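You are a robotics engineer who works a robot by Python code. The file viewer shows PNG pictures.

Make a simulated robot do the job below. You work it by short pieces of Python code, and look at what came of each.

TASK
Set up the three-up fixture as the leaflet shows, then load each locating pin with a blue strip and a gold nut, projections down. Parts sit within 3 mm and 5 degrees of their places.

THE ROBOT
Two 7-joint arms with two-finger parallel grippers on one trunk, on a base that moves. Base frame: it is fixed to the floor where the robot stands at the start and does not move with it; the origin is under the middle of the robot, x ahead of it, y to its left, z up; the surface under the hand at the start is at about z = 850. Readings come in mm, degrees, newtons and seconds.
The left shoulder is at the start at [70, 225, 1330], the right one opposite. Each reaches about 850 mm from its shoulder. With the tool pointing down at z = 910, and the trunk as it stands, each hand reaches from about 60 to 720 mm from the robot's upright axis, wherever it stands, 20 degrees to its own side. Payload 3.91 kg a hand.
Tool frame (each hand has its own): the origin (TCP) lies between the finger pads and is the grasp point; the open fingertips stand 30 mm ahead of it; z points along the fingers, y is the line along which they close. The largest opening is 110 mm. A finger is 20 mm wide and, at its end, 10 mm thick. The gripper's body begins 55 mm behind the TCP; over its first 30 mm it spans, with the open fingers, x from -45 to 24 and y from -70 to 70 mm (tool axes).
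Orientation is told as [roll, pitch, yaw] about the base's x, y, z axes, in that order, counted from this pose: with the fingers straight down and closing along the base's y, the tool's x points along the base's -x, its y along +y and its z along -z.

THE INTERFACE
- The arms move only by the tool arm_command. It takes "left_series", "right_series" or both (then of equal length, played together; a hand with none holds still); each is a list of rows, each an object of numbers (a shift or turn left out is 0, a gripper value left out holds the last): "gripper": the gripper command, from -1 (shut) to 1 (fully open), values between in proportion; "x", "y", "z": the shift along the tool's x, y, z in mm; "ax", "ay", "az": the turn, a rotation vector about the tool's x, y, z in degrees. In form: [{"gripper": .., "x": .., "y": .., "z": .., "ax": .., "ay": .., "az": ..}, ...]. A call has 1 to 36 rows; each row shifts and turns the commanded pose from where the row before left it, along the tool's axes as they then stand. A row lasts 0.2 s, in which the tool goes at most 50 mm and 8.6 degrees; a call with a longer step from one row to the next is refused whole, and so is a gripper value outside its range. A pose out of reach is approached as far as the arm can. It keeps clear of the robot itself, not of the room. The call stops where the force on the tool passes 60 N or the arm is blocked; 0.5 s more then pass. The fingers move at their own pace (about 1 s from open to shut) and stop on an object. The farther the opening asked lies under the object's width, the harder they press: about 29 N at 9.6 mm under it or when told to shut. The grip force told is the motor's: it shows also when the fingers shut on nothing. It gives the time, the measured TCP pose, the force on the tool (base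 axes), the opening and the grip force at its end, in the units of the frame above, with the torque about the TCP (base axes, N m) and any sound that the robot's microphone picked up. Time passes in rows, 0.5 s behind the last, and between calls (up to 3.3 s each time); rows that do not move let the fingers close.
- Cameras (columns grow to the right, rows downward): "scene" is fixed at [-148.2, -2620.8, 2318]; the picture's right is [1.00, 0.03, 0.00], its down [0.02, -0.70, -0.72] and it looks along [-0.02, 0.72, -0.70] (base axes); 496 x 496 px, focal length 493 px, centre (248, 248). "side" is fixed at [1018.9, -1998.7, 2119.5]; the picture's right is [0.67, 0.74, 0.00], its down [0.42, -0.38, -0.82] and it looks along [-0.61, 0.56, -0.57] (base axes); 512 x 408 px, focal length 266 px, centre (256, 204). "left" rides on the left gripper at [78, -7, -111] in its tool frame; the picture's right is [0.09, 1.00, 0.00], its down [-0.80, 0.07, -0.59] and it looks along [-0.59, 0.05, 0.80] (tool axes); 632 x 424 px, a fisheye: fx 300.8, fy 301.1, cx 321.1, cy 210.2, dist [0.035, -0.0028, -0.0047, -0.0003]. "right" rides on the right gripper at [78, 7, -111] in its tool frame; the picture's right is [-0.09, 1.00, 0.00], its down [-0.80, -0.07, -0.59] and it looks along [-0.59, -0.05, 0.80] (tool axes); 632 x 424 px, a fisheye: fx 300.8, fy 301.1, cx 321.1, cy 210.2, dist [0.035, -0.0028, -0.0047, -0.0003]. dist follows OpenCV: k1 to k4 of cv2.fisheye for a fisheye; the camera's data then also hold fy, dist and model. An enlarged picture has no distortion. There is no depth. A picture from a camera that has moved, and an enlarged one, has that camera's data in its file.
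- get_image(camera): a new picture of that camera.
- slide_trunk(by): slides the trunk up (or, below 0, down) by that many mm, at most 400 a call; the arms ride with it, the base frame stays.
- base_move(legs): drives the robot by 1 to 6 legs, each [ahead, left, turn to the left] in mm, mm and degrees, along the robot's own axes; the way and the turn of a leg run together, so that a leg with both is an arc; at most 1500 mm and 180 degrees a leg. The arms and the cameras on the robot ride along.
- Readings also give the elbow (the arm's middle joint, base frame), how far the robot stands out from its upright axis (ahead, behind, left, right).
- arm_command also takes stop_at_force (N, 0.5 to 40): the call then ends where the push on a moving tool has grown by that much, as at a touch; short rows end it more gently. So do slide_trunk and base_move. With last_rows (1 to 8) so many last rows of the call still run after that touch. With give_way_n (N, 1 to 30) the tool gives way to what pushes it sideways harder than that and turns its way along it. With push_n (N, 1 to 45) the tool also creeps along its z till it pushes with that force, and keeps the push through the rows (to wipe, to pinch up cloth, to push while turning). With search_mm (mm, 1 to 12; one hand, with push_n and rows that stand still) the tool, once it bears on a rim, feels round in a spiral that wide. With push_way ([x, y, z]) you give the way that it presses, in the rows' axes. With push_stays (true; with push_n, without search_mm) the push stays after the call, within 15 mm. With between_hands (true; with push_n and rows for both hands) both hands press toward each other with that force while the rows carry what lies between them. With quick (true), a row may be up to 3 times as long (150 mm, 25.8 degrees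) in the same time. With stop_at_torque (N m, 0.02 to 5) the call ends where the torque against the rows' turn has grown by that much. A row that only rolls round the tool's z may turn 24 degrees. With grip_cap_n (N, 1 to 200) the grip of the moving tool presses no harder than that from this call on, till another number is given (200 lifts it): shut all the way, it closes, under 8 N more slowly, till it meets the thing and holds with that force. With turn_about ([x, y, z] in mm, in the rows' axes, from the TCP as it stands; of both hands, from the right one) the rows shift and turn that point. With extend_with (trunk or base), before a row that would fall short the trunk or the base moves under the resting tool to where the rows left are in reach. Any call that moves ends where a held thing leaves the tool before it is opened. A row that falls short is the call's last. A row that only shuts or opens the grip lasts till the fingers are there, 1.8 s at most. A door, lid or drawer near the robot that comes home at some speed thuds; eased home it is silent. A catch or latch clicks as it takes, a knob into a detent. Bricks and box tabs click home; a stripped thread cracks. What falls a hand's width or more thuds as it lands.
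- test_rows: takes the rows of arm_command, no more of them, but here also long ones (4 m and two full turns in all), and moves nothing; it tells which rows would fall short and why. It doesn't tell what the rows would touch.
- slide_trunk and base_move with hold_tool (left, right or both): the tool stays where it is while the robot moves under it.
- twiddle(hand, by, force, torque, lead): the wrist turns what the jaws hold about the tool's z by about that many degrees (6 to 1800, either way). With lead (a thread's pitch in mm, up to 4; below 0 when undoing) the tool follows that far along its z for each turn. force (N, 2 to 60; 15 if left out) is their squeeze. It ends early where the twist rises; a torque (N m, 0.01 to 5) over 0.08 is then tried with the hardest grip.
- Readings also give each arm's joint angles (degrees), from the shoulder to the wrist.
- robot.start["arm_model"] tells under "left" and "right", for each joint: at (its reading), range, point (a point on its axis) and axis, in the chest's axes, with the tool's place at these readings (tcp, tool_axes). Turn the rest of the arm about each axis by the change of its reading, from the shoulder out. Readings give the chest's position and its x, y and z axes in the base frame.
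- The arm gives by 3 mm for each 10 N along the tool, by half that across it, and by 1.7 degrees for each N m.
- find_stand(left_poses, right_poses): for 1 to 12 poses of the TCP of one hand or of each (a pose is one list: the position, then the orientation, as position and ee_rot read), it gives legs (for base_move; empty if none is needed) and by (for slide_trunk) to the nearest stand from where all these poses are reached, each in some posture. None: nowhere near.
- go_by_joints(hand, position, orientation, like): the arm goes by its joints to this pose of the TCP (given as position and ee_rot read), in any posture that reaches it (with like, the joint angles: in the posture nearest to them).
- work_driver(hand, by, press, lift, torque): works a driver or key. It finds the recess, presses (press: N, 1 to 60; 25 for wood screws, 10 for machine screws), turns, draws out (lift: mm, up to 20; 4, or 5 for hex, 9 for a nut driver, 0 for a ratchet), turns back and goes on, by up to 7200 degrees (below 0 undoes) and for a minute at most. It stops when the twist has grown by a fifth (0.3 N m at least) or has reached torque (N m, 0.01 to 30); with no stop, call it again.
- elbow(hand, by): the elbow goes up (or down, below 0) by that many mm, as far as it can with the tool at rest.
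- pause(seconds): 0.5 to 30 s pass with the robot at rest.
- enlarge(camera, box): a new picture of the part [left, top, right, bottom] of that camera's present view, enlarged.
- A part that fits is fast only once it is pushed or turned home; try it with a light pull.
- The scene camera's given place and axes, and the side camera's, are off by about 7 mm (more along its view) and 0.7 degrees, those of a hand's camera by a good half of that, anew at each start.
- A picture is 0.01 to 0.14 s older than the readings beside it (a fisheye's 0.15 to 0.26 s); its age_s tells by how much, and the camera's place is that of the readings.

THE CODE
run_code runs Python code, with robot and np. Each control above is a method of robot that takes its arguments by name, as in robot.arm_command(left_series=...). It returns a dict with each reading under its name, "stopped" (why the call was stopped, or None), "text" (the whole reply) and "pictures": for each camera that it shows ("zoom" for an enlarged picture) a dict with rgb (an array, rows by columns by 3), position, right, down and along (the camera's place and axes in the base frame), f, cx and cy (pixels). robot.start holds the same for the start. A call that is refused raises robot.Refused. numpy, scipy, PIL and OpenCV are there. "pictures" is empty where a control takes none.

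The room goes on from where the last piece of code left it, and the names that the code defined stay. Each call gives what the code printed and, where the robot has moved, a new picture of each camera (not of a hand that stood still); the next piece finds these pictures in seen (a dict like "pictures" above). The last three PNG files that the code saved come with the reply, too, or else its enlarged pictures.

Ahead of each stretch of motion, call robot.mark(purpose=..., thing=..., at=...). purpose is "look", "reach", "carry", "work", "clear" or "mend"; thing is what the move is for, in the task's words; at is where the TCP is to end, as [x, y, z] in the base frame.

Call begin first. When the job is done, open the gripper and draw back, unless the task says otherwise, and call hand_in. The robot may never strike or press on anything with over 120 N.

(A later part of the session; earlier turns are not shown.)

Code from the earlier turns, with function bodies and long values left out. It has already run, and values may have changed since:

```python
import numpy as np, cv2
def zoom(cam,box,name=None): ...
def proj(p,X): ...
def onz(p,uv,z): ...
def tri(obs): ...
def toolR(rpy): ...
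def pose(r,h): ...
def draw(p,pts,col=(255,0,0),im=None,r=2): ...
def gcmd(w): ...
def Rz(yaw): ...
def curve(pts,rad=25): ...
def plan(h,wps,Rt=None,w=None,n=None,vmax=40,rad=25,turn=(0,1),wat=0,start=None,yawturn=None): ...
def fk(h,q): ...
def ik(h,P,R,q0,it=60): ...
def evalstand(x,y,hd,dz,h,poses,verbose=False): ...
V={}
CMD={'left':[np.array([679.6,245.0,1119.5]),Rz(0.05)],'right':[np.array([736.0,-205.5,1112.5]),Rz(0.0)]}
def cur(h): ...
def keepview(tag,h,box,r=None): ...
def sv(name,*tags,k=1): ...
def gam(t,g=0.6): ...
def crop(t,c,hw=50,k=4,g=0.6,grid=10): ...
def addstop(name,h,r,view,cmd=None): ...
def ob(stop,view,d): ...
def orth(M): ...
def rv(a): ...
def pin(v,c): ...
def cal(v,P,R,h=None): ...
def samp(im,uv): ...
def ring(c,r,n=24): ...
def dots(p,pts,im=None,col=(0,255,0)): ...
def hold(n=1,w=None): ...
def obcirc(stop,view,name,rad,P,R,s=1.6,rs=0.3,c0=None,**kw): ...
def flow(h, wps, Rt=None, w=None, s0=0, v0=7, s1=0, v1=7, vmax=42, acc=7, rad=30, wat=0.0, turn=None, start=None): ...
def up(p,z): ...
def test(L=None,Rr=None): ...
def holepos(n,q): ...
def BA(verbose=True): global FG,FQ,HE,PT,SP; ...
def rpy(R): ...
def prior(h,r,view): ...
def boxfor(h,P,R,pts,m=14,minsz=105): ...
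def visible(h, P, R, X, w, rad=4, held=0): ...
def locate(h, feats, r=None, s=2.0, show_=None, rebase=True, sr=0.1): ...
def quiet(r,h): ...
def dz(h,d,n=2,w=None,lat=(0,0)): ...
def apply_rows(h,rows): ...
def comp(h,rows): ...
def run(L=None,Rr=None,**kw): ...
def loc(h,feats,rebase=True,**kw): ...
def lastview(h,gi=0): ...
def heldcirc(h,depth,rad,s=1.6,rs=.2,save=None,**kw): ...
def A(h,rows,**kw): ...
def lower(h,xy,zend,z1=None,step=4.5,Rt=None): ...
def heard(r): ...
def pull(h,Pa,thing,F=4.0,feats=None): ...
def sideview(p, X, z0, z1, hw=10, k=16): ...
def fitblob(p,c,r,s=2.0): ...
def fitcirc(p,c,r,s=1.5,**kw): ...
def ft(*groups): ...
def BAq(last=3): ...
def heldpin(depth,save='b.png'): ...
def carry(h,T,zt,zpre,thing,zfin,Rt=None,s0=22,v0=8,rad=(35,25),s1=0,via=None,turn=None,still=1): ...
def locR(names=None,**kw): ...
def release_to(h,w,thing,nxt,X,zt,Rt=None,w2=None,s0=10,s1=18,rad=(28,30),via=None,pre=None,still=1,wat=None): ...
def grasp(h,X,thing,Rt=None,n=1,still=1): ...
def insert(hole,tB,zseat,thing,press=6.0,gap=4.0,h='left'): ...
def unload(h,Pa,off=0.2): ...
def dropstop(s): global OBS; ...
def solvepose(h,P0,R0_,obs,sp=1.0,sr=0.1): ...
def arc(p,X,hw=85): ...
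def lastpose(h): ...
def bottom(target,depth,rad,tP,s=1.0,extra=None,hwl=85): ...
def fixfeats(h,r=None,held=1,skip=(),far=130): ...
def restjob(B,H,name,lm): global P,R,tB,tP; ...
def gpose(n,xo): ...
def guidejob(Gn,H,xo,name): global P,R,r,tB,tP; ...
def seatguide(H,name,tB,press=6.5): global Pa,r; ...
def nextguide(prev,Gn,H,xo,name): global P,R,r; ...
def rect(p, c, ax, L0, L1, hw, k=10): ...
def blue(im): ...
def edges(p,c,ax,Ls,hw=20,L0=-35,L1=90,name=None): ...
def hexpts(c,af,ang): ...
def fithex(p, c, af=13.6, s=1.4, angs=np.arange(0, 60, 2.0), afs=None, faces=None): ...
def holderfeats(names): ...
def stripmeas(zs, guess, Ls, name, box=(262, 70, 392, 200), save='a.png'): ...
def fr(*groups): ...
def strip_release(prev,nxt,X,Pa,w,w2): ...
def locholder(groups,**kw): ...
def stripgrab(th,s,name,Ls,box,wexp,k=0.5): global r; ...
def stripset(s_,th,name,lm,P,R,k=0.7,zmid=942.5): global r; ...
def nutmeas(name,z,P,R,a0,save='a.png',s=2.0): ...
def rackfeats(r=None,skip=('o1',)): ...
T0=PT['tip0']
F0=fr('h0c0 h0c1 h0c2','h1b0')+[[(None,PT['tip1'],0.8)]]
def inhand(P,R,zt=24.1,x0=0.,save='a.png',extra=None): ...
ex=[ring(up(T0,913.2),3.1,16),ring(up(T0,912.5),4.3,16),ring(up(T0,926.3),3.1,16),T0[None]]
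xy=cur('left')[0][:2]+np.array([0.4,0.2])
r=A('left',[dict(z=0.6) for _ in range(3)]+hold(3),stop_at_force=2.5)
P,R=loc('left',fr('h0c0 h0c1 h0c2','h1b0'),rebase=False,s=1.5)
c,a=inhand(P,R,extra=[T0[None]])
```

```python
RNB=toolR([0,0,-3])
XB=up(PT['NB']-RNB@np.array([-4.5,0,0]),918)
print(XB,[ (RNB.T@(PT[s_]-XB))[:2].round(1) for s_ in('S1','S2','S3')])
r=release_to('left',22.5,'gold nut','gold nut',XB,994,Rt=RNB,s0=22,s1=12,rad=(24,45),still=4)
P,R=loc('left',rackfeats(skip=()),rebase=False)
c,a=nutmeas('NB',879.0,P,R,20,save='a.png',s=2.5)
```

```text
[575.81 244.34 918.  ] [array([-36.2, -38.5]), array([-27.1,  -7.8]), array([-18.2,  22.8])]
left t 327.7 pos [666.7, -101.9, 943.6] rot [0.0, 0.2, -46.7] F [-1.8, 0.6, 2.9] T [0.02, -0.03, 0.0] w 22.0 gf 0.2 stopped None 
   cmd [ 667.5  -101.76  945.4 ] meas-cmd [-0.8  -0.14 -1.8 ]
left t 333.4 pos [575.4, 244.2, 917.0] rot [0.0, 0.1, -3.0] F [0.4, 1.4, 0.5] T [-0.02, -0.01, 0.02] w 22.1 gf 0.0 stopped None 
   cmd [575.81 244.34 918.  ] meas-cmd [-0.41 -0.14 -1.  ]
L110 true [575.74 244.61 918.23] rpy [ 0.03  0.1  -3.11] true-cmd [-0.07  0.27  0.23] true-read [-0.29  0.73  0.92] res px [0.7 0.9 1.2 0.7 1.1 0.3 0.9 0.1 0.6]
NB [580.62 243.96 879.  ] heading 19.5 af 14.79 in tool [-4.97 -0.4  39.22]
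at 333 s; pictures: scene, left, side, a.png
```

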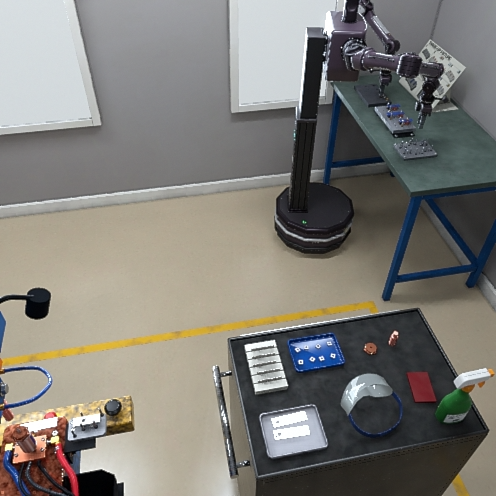

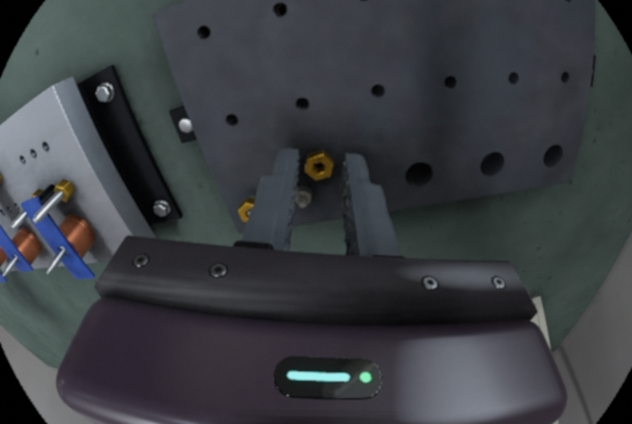

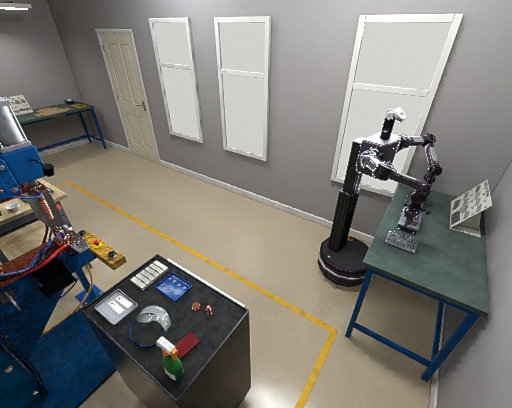

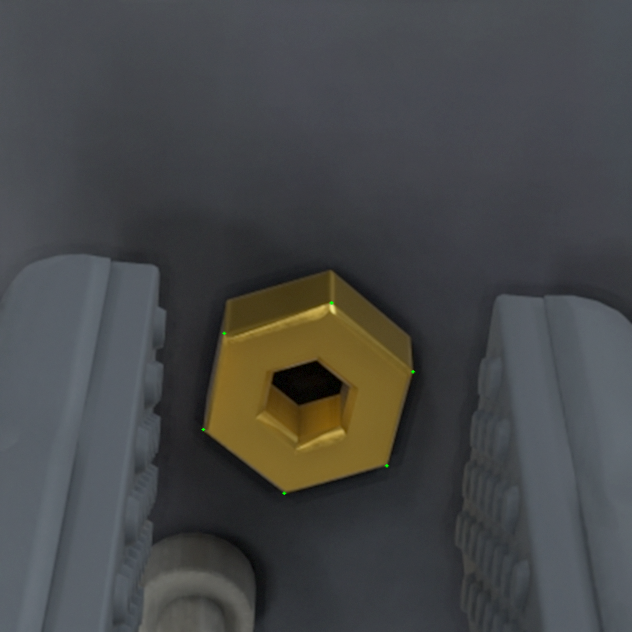

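```python
g=robot.get_image(camera='right');pr=g['pictures']['right']
uv=proj(pr,up(T0,917));print(uv)
z1=zoom('right',(uv[0]-25,uv[1]-25,uv[0]+25,uv[1]+25))
z2=zoom('right',(20,90,190,250))
sv('a.png',gam(z1['rgb'],.7));sv('b.png',gam(z2['rgb'],.7))
```

```text
[112.68 169.33]
at 333 s; pictures: a.png, b.png
```

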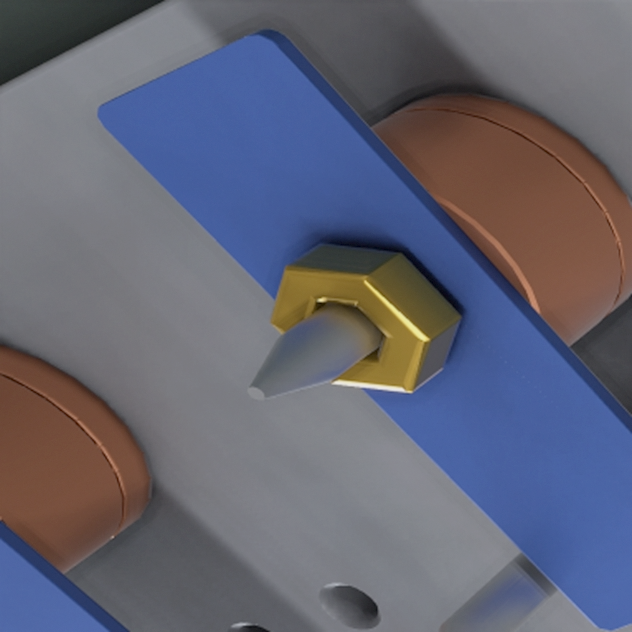

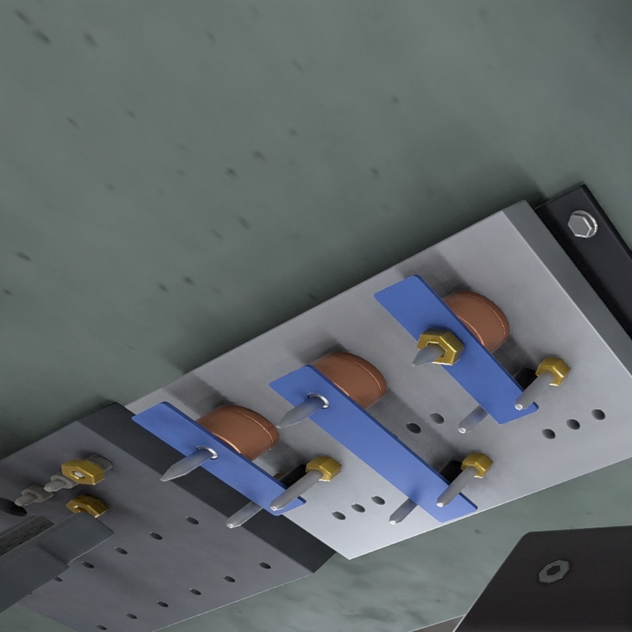

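```python
robot.mark(purpose='reach',thing='gold nut',at=[576.2,244.1,904.0])
xy=cur('left')[0][:2]+np.array([0.5,-0.35])
r=A('left',lower('left',xy,904.0,z1=914,step=3.2,Rt=toolR([0,0,-4]))+hold(3),stop_at_force=4)
print(r['stopped'],r.get('left_mean force'))
P,R=loc('left',rackfeats(skip=()),rebase=False)
c,a=nutmeas('NB',879.0,P,R,20,save='a.png')
```

```text
left t 335.3 pos [576.8, 243.1, 903.1] rot [-0.1, 0.2, -3.9] F [-0.2, -1.0, -0.1] T [-0.01, -0.02, 0.01] w 22.1 gf 0.1 stopped None 
   cmd [576.31 243.99 904.  ] meas-cmd [ 0.49 -0.89 -0.9 ]
None [0.28, 0.15, -0.32]
L111 true [576.11 244.02 903.3 ] rpy [-0.06  0.23 -4.  ] true-cmd [-0.2   0.03 -0.7 ] true-read [0.25 0.46 0.68] res px [0.7 0.6 1.  0.7 1.4 0.4 0.6 0.4]
NB [580.67 244.03 879.  ] heading 19.3 af 14.79 in tool [-4.65  0.35 24.28]
at 335 s; pictures: scene, left, side, a.png
```

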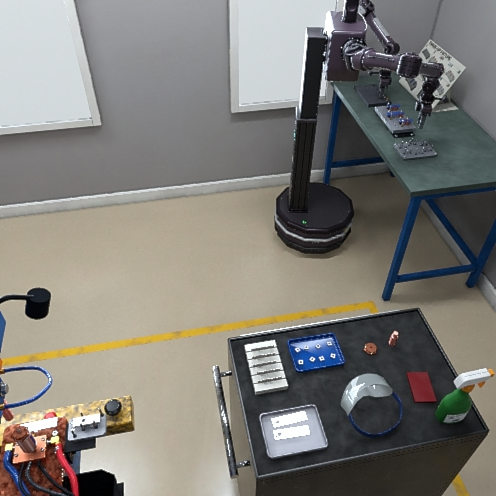

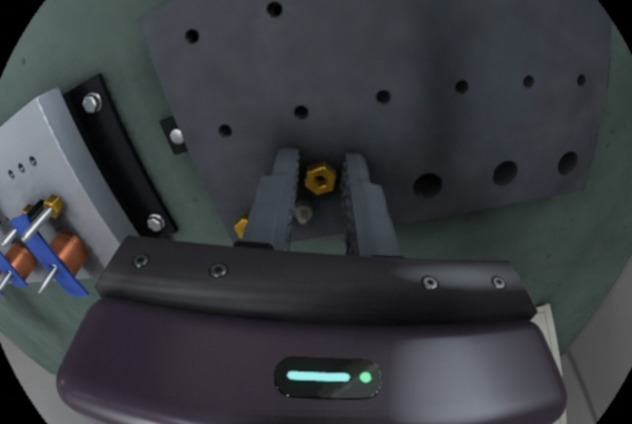

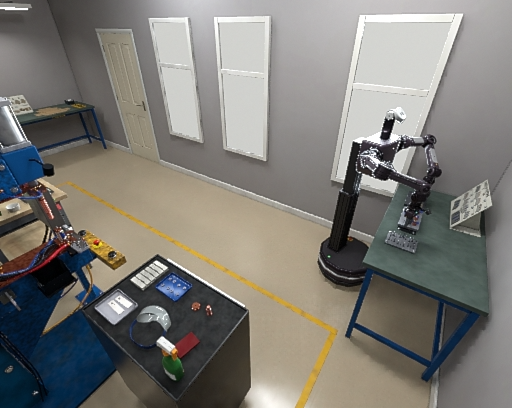

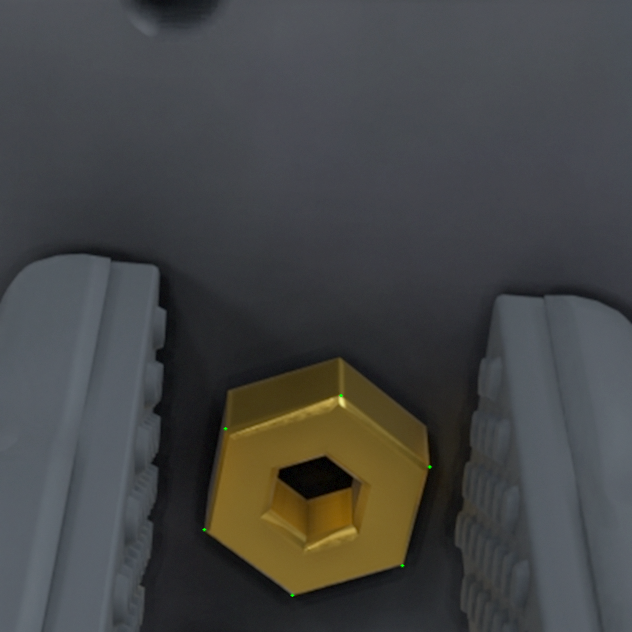

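```python
r=A('left',plan('left',[cur('left')[0]+np.array([0.0,0.2,0.7])],n=1)+hold(1,0)+hold(3),grip_cap_n=16)
P,R=loc('left',rackfeats(skip=()),rebase=False)
keepview('n','left',(278,125,363,210));p=cal('n',P,R)
c,a,af=fithex(p,up(PT['NB'],879.0),14.7,s=1.8)
print(c,a%60,af,R.T@(c-P));sv('a.png',dots(p,hexpts(c,af,a)))
```

```text
left t 337.0 pos [575.5, 244.2, 903.4] rot [-0.1, 0.1, -3.9] F [0.1, 0.6, 0.1] T [0.02, 0.02, 0.0] w 16.0 gf 17.6 stopped None 
   cmd [576.31 244.19 904.7 ] meas-cmd [-0.81  0.01 -1.3 ]
L112 true [575.84 243.83 903.98] rpy [-0.07  0.08 -3.99] true-cmd [-0.47 -0.35 -0.72] true-read [-0.03 -0.16  0.65] res px [0.7 0.8 1.1 0.7 0.9 0.3 0.8 0.3]
[581.21 243.41 879.  ] 19.413253092998694 14.779199400094697 [-5.42 -0.02 24.97]
at 337 s; pictures: scene, left, side, a.png
```

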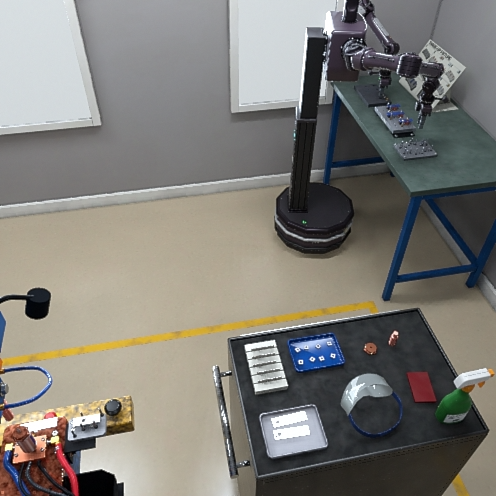

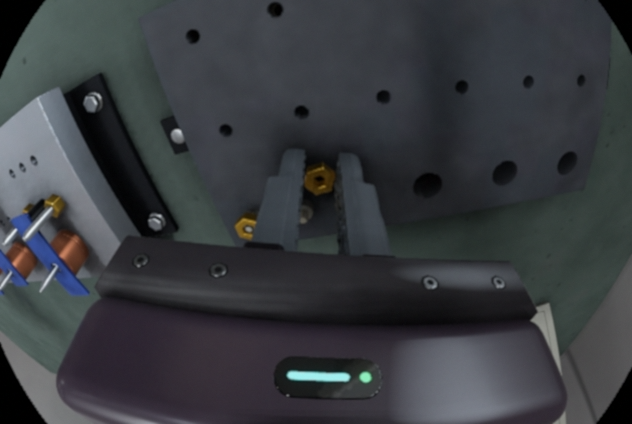

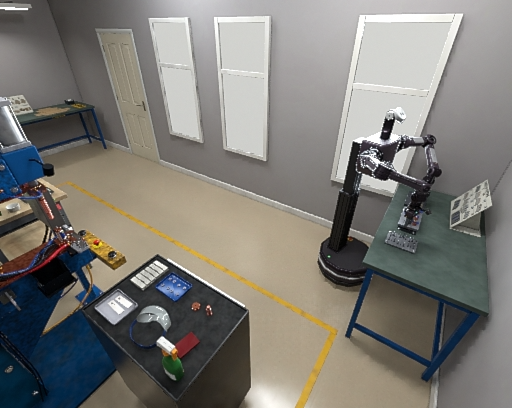

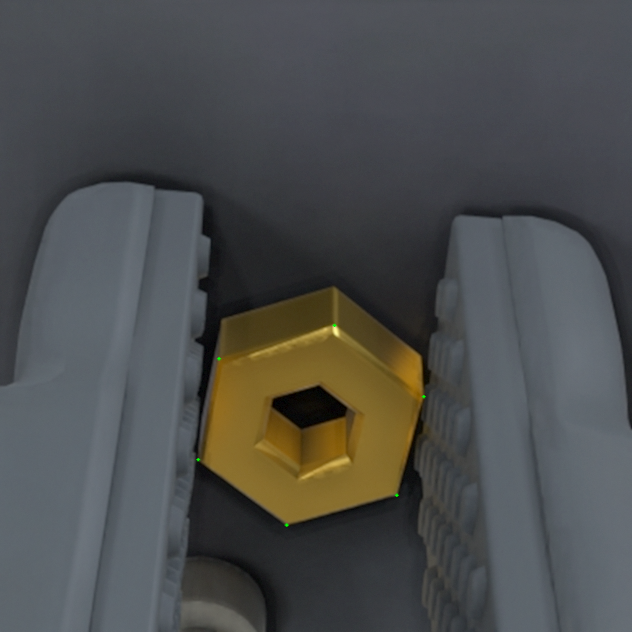

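```python
RN1=toolR([0,0,-40.05]);T1=PT['tip1']
X1=T1-RN1@np.array([-5.2,0,0])+np.array([0.3,0.1,0])
r=carry('left',X1,992,974,'gold nut',945.3,Rt=RN1,s0=14,v0=8,rad=(40,17),still=4,turn=(25,15))
g=robot.get_image(camera='left');pl=g['pictures']['left']
for n in 'h0c0 h0c1 h0c2 h1b0 h1b1 h1b2 h2c0 h2c1 h2c2 tip0 tip2'.split(): print(n,proj(pl,PT[n]).round(0))
keepview('n','left',(278,125,363,210));sv('a.png',gam(V['n']['rgb'],.7))
```

```text
left t 342.0 pos [643.1, -15.1, 973.8] rot [0.2, 0.0, -39.9] F [-0.2, -1.1, -0.4] T [0.02, 0.01, 0.03] w 16.0 gf 17.3 stopped None 
   cmd [643.81 -15.83 974.  ] meas-cmd [-0.71  0.73 -0.2 ]
h0c0 [174. 182.]
h0c1 [183. 167.]
h0c2 [193. 151.]
h1b0 [265. 127.]
h1b1 [281. 109.]
h1b2 [298.  89.]
h2c0 [312.  -3.]
h2c1 [332. -24.]
h2c2 [352. -44.]
tip0 [241. 253.]
tip2 [436.  64.]
at 342 s; pictures: scene, left, side, a.png
```

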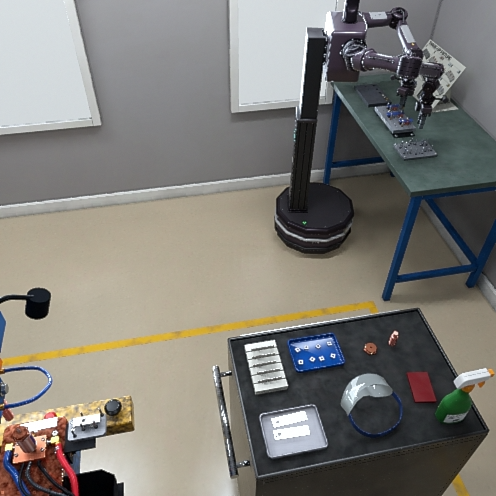

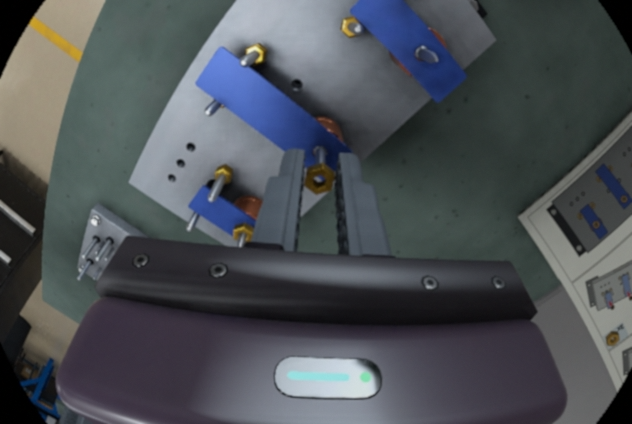

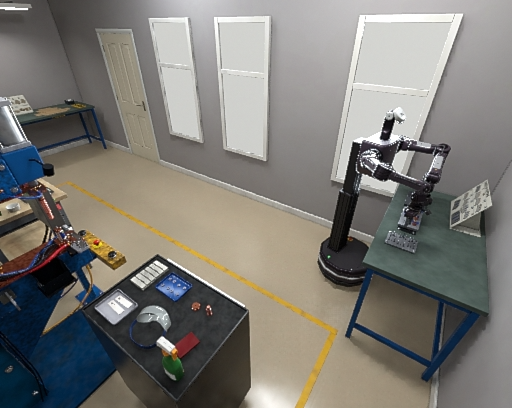

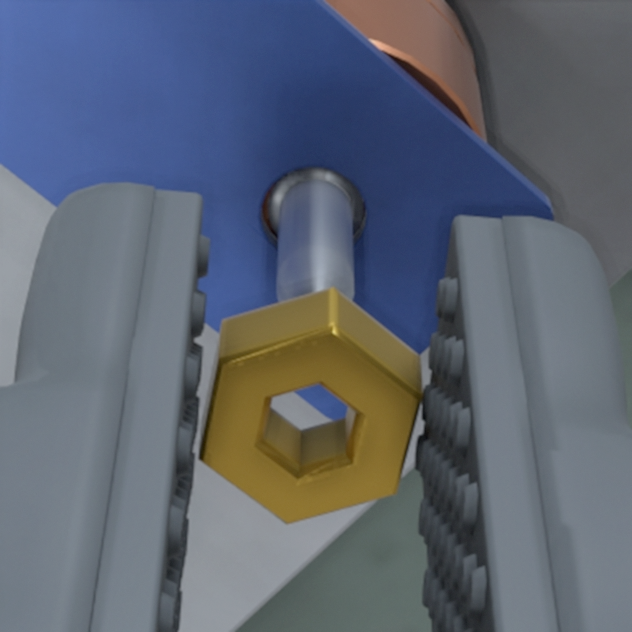

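```python
F1=fr('h0c0 h0c1 h0c2','h1b2')+[[(None,PT['tip2'],0.8)]]
P,R=loc('left',F1,rebase=False,show_='b.png',s=1.5)
def inhand(P,R,zt=24.1,x0=0.,rel=30,save='a.png',extra=None,box=(278,125,363,210)):
    keepview('n','left',box);p=cal('n',P,R)
    yaw=rpy(R)[2];c,a,af=fithex(p,P+R@np.array([x0,0,zt]),14.7,s=1.4,angs=(yaw+rel)+np.arange(-6,7,2.))
    print('nut',c,'heading',round(a%60,1),'af',round(af,2),'in tool',R.T@(c-P))
    sv(save,dots(p,np.vstack([hexpts(c,af,a)]+(extra or []))));return c,a
exf=lambda T:[ring(up(T,913.2),3.1,16),ring(up(T,912.5),4.3,16),ring(up(T,926.3),3.1,16),T[None]]
c,a=inhand(P,R,zt=24.8,x0=-5.3,rel=23.4,extra=exf(T1));print('nut-pin',(c-T1))
```

```text
L113 true [642.9  -16.   973.63] rpy [  0.24   0.01 -39.89] true-cmd [-0.9  -0.17 -0.37] true-read [-0.18 -0.25  0.23] res px [0.1 0.2 0.3 1.  0.4]
nut [646.95 -19.38 948.83] heading 43.9 af 14.71 in tool [-5.28 -0.1  24.8 ]
nut-pin [-0.53 -0.11 13.48]
at 342 s; pictures: b.png, a.png
```

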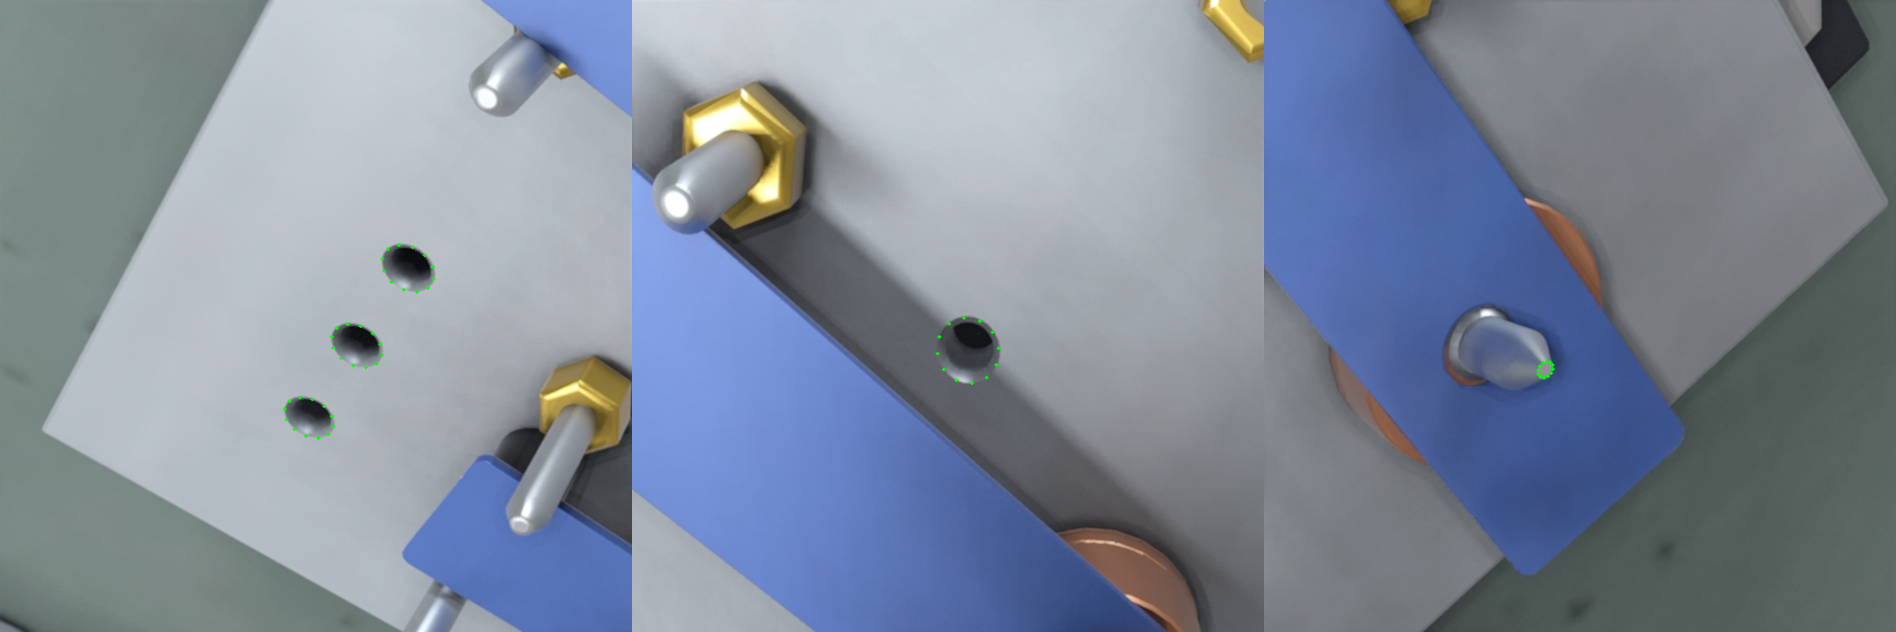

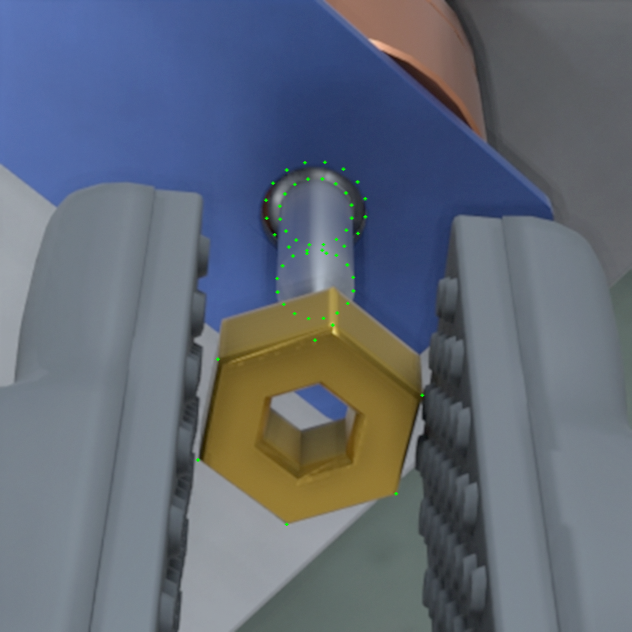

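```python
xy=cur('left')[0][:2]+np.array([0.4,0.1])
rows=lower('left',xy,948.0,z1=971,step=3.3)+[dict(z=1.2),dict(z=0.9),dict(z=0.7),dict(z=0.5)]
r=A('left',rows+hold(3),stop_at_force=3)
print(r['stopped'],r.get('left_mean force'))
P,R=loc('left',F1,rebase=False,s=1.5)
c,a=inhand(P,R,zt=24.8,x0=-5.3,rel=23.4,extra=[T1[None]],box=(278,135,363,220));print('nut-pin',(c-T1))
```

```text
left t 345.0 pos [645.1, -15.8, 945.2] rot [0.2, 0.1, -39.9] F [0.5, 0.5, -0.2] T [0.0, 0.02, 0.03] w 16.0 gf 17.2 stopped stopped in row 13 (left hand): the force on the tool changed by as much as was asked; the commanded pose now lies on the row's line, as far along as the tool got ["stopped in row 13 (left hand): the force on the tool changed by as much as was asked; the commanded pose now lies on the row's line, as far along as the tool got"]
   cmd [644.21 -15.73 944.7 ] meas-cmd [ 0.89 -0.07  0.5 ]
stopped in row 13 (left hand): the force on the tool changed by as much as was asked; the commanded pose now lies on the row's line, as far along as the tool got None
L114 true [643.78 -15.25 945.33] rpy [  0.25   0.04 -39.86] true-cmd [-0.43  0.48  0.63] true-read [-0.59  0.32 -0.2 ] res px [0.2 0.2 0.5 1.1 0.4]
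nut [648.2  -18.68 920.52] heading 45.0 af 14.41 in tool [-5.61  0.09 24.8 ]
nut-pin [  0.71   0.59 -14.83]
at 345 s; pictures: scene, left, side, a.png
```

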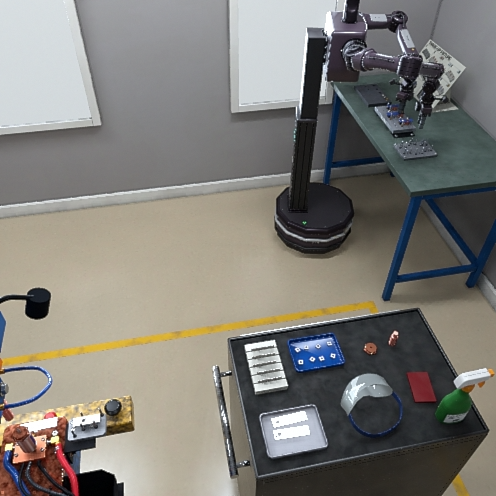

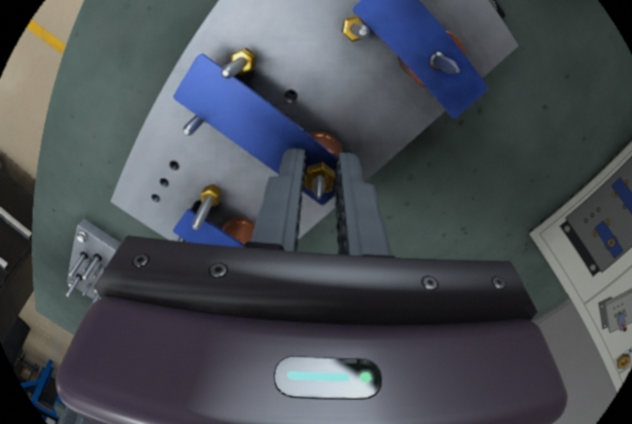

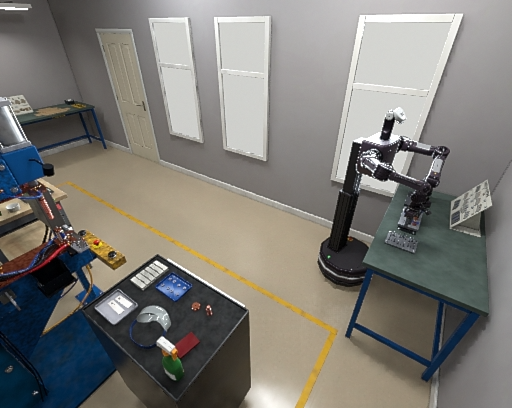

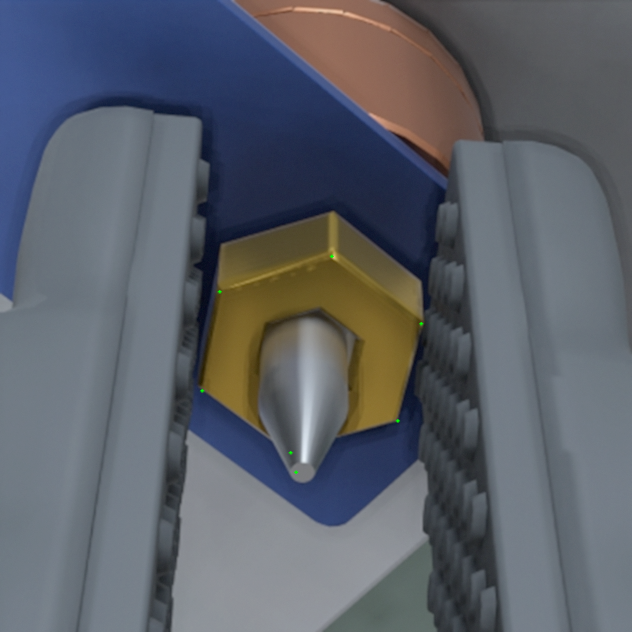

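```python
CMD['left'][0]=P.copy()
robot.mark(purpose='clear',thing='gold nut',at=list(up(P,994)))
r=A('left',hold(1,22.5)+hold(1))
P,R=loc('left',F1,rebase=False,s=1.5)
c,a=inhand(P,R,zt=P[2]-920.3,x0=-5.3,rel=23.4,extra=[T1[None]],box=(278,135,363,220));print('nut-pin',(c-T1))
```

```text
left t 346.0 pos [644.9, -15.8, 944.7] rot [0.2, 0.1, -39.9] F [-1.0, -1.0, 0.4] T [0.0, 0.02, 0.01] w 23.1 gf 0.1 stopped None 
   cmd [643.78 -15.25 945.33] meas-cmd [ 1.12 -0.55 -0.63]
L115 true [643.6  -15.22 944.77] rpy [  0.27   0.08 -39.89] true-cmd [-0.18  0.03 -0.55] true-read [-0.61  0.33 -0.28] res px [0.1 0.3 0.4 1.2 0.3]
nut [647.95 -18.59 920.29] heading 44.3 af 14.83 in tool [-5.54  0.08 24.47]
nut-pin [  0.46   0.68 -15.06]
at 346 s; pictures: scene, left, side, a.png
```

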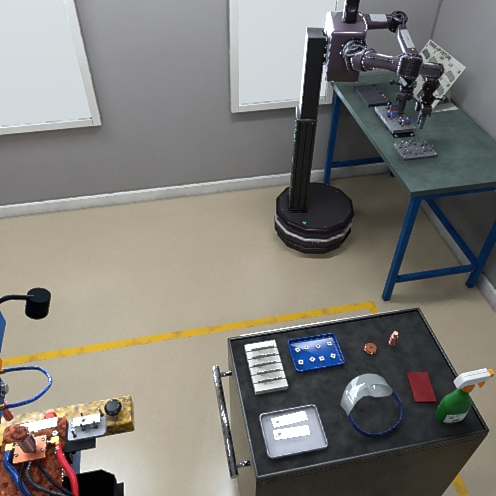

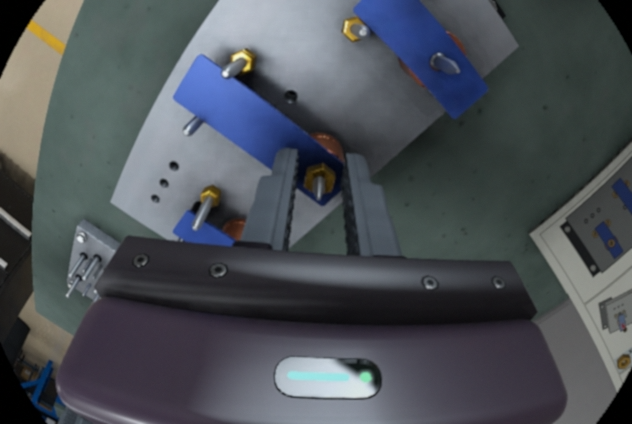

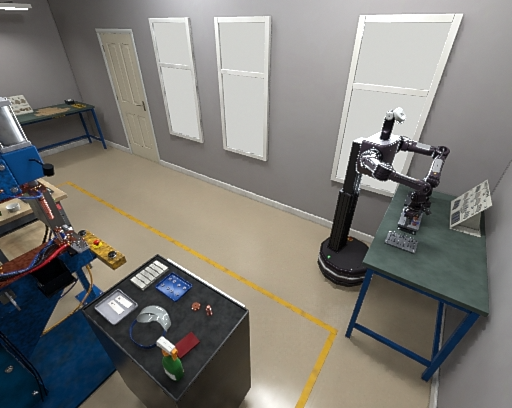

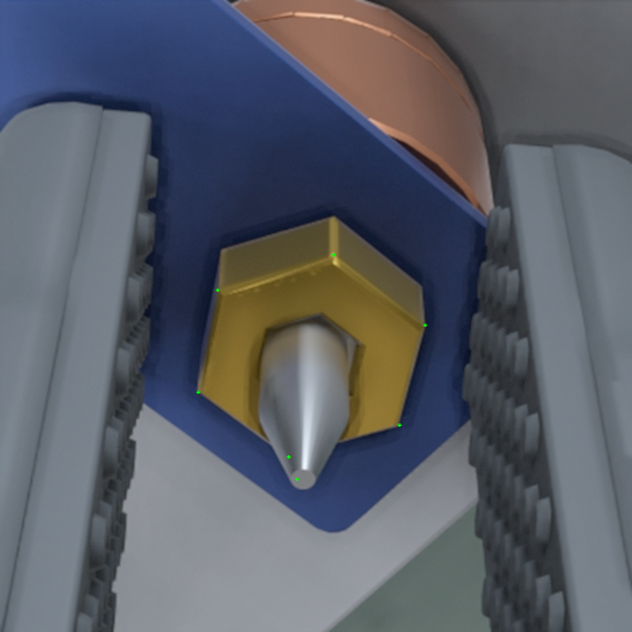

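```python
RNC=toolR([0,0,-46.5]);XC=up(PT['NC'],923)
P0=cur('left')[0]
rows=flow('left',[up(P0,992),up(XC,992),XC],RNC,s0=22,v0=10,s1=12,v1=11,rad=[23,45],turn=(30,17));test(L=rows)
robot.mark(purpose='reach',thing='gold nut',at=[610.2,204.05,909.7])
r=A('left',rows+hold(4))
P,R=loc('left',rackfeats(skip=()),rebase=False)
c,a=nutmeas('NC',885.0,P,R,43.5,save='a.png',s=2.5)
pr=robot.get_image(camera='right')['pictures']['right']
ims=[]
for T in (T1,PT['NC']+[0,0,0]):
    uv=proj(pr,up(T,917) if T[2]>900 else T);ims.append(gam(zoom('right',(uv[0]-18,uv[1]-18,uv[0]+18,uv[1]+18))['rgb'],.7))
sv('b.png',*ims)
```

```text
left t 350.9 pos [610.7, 202.4, 924.0] rot [-0.3, 0.2, -46.5] F [0.9, -0.1, 0.5] T [0.01, 0.03, 0.04] w 23.1 gf 0.0 stopped None 
   cmd [610.2  204.05 923.  ] meas-cmd [ 0.5  -1.65  1.  ]
L116 true [609.5  203.75 924.52] rpy [ -0.19   0.22 -46.57] true-cmd [-0.7  -0.3   1.52] true-read [-1.11  1.17  0.37] res px [0.4 0.1 0.8]
NC [609.96 203.93 885.  ] heading 43.5 af 14.71 in tool [-0.34  0.59 39.51]
at 351 s; pictures: scene, left, side, a.png, b.png
```

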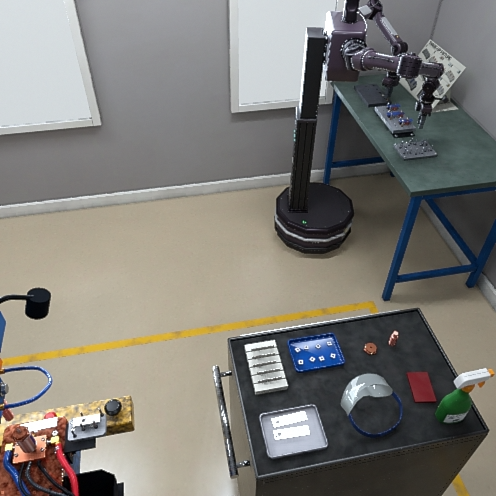

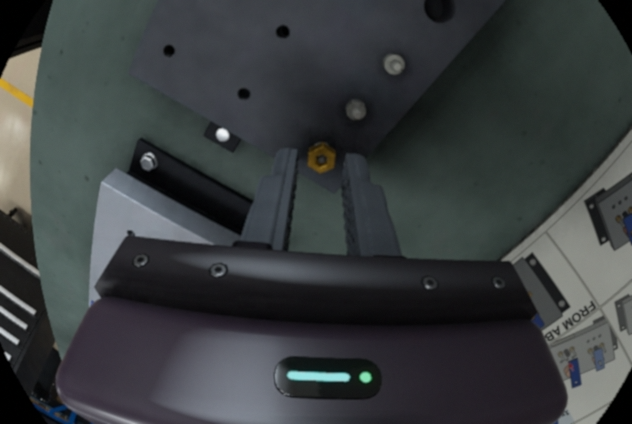

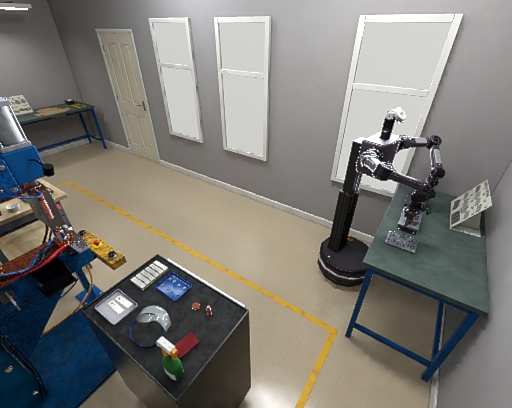

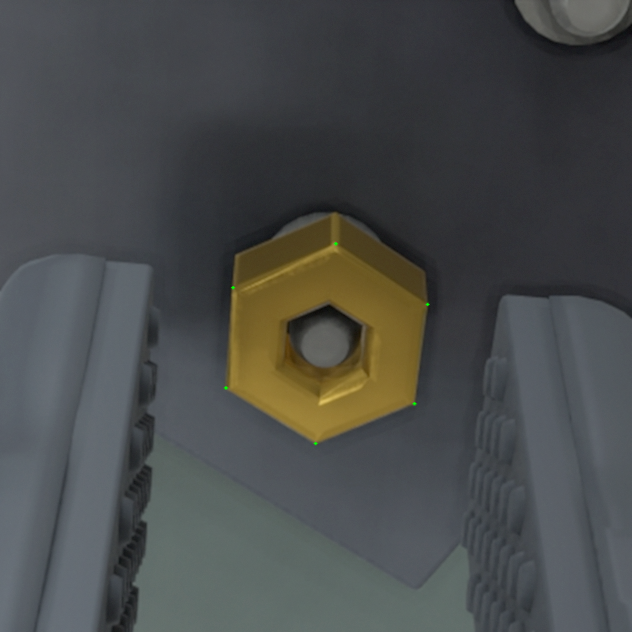

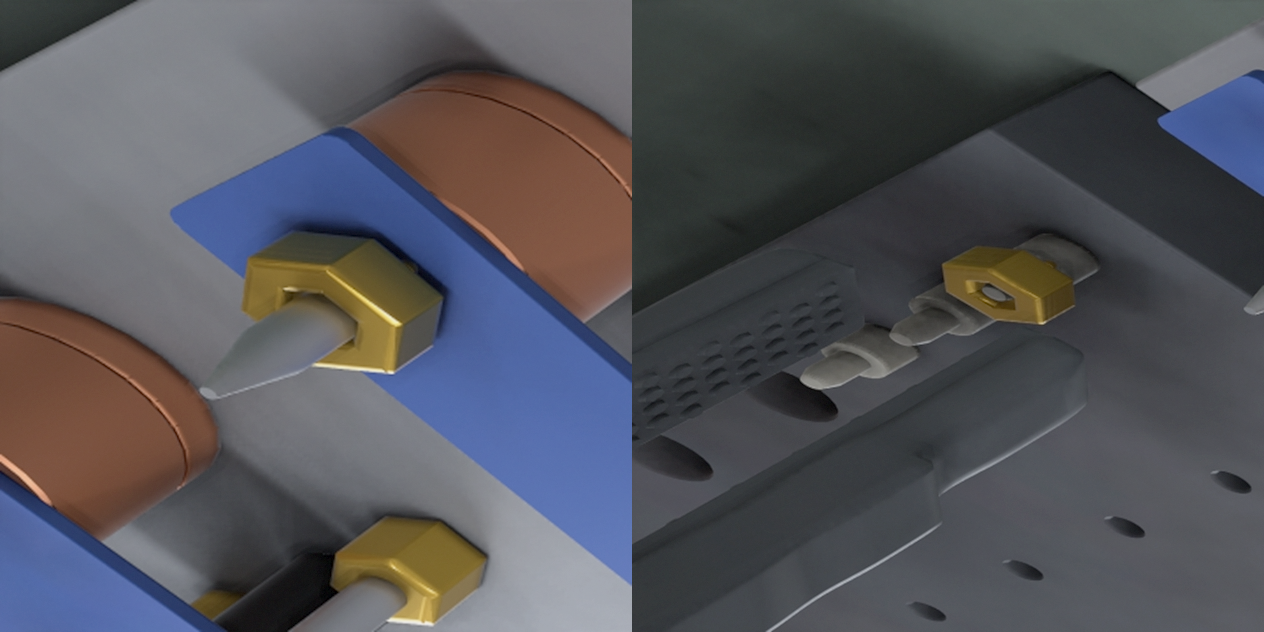

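```python
xy=cur('left')[0][:2]+np.array([0.2,0.1])
r=A('left',lower('left',xy,909.4,z1=919.5,step=3.3)+hold(3),stop_at_force=4)
print(r['stopped'],r.get('left_mean force'))
P,R=loc('left',rackfeats(skip=()),rebase=False)
c,a=nutmeas('NC',885.0,P,R,43.5,save='a.png')
```

```text
left t 352.9 pos [611.4, 202.1, 911.4] rot [-0.2, 0.2, -46.6] F [0.8, 0.1, 1.0] T [0.02, 0.02, -0.01] w 23.1 gf 0.0 stopped None 
   cmd [610.4  204.15 909.4 ] meas-cmd [ 1.   -2.05  2.  ]
None [-0.16, 0.04, -0.42]
L117 true [610.7  202.91 910.9 ] rpy [ -0.16   0.27 -46.6 ] true-cmd [ 0.3  -1.24  1.5 ] true-read [-0.34  0.06  0.1 ] res px [0.3 0.2 0.3]
NC [610.08 203.62 885.  ] heading 44.5 af 14.18 in tool [ 0.82  0.11 25.91]
at 353 s; pictures: scene, left, side, a.png
```

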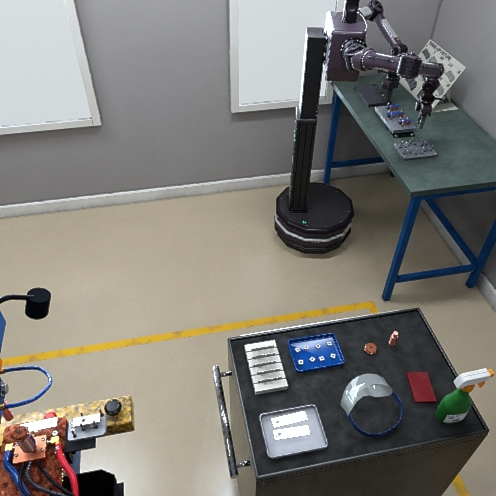

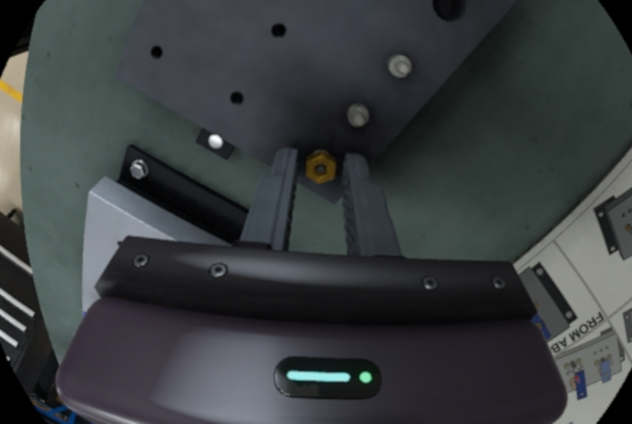

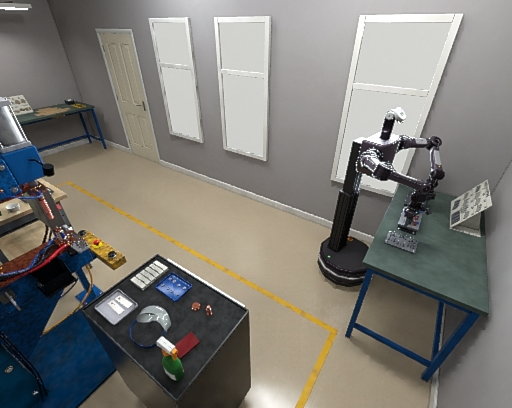

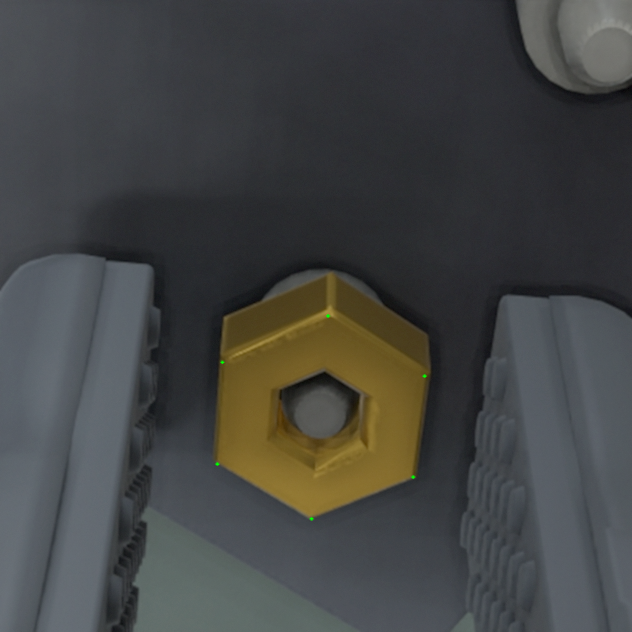

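```python
r=A('left',plan('left',[cur('left')[0]+np.array([-0.2,0.4,-0.9])],n=1)+hold(1,0)+hold(3),grip_cap_n=16)
print(r.get('left_mean force'))
P,R=loc('left',rackfeats(skip=()),rebase=False)
c,a=inhand(P,R,zt=P[2]-885,x0=0.3,box=(278,115,363,200))
```

```text
left t 354.6 pos [610.7, 202.8, 907.6] rot [0.0, 0.0, -46.6] F [-0.2, 0.7, 0.2] T [0.0, 0.0, 0.02] w 16.2 gf 13.8 stopped None 
   cmd [610.2  204.55 908.5 ] meas-cmd [ 0.5  -1.75 -0.9 ]
[-0.04, 0.15, 0.33]
L118 true [610.31 203.07 910.  ] rpy [ -0.     0.03 -46.59] true-cmd [ 0.11 -1.48  1.5 ] true-read [-0.5   0.22  2.11] res px [0.6 0.3 0.4]
nut [609.86 203.46 885.  ] heading 43.0 af 14.75 in tool [ 0.58 -0.06 25.  ]
at 355 s; pictures: scene, left, side, a.png
```

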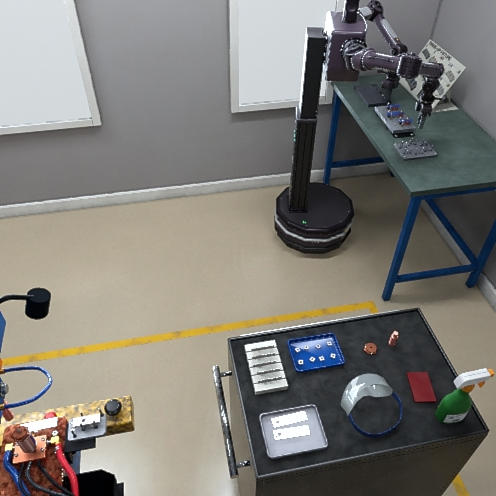

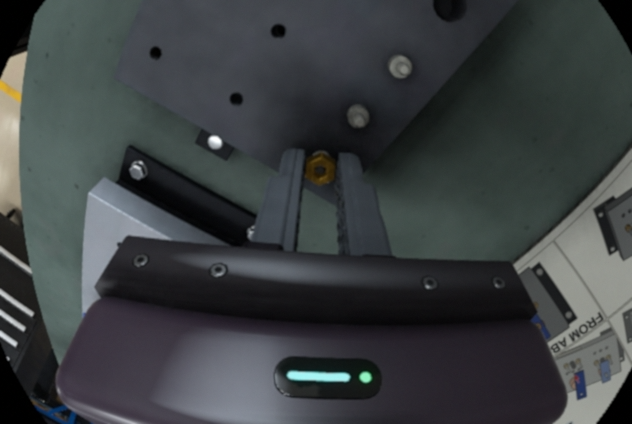

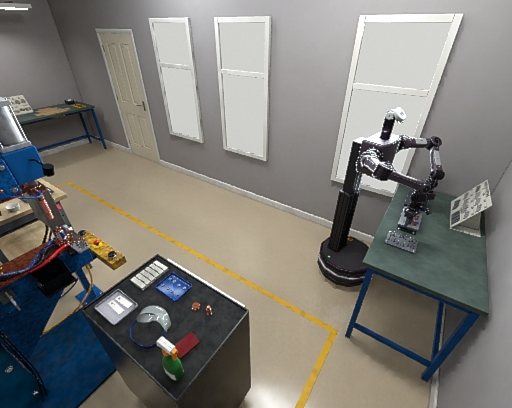

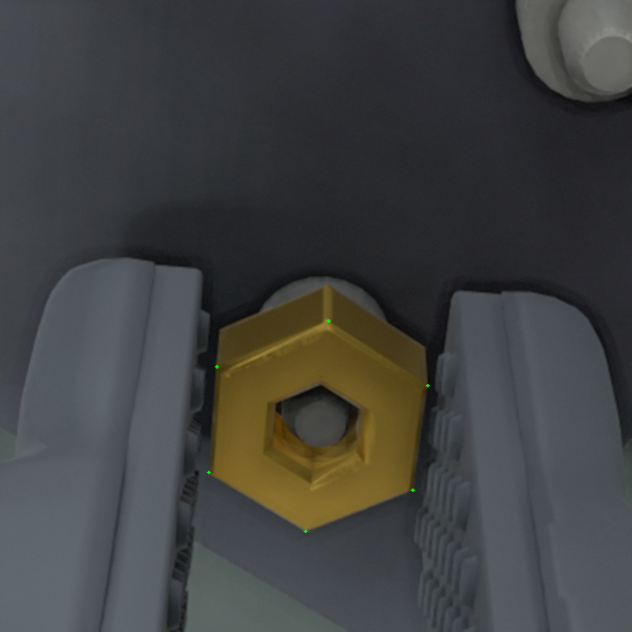

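```python
T2=PT['tip2'];RN2=toolR([0,0,-46.3])
X2=T2-RN2@np.array([0.4,0,0])+np.array([0.4,0.1,0])
r=carry('left',X2,992,974,'gold nut',945.3,Rt=RN2,s0=14,v0=5,rad=(38,17),still=4,turn=(25,15))
pl=robot.get_image(camera='left')['pictures']['left']
for n in 'h0c0 h0c1 h0c2 h1b0 h1b1 h1b2 h2c0 h2c1 h2c2 tip0 tip1'.split(): print(n,proj(pl,PT[n]).round(0))
keepview('n','left',(278,115,363,200));sv('a.png',gam(V['n']['rgb'],.7))
```

```text
left t 358.5 pos [629.8, 62.0, 974.6] rot [0.0, 0.0, -46.6] F [-0.3, 0.5, 0.2] T [-0.02, 0.0, 0.02] w 16.2 gf 13.5 stopped None 
   cmd [628.55  63.22 974.  ] meas-cmd [ 1.25 -1.22  0.6 ]
h0c0 [158. 247.]
h0c1 [162. 237.]
h0c2 [167. 225.]
h1b0 [216. 205.]
h1b1 [225. 191.]
h1b2 [234. 175.]
h2c0 [226. 100.]
h2c1 [238.  78.]
h2c2 [251.  56.]
tip0 [213. 305.]
tip1 [253. 250.]
at 359 s; pictures: scene, left, side, a.png
```

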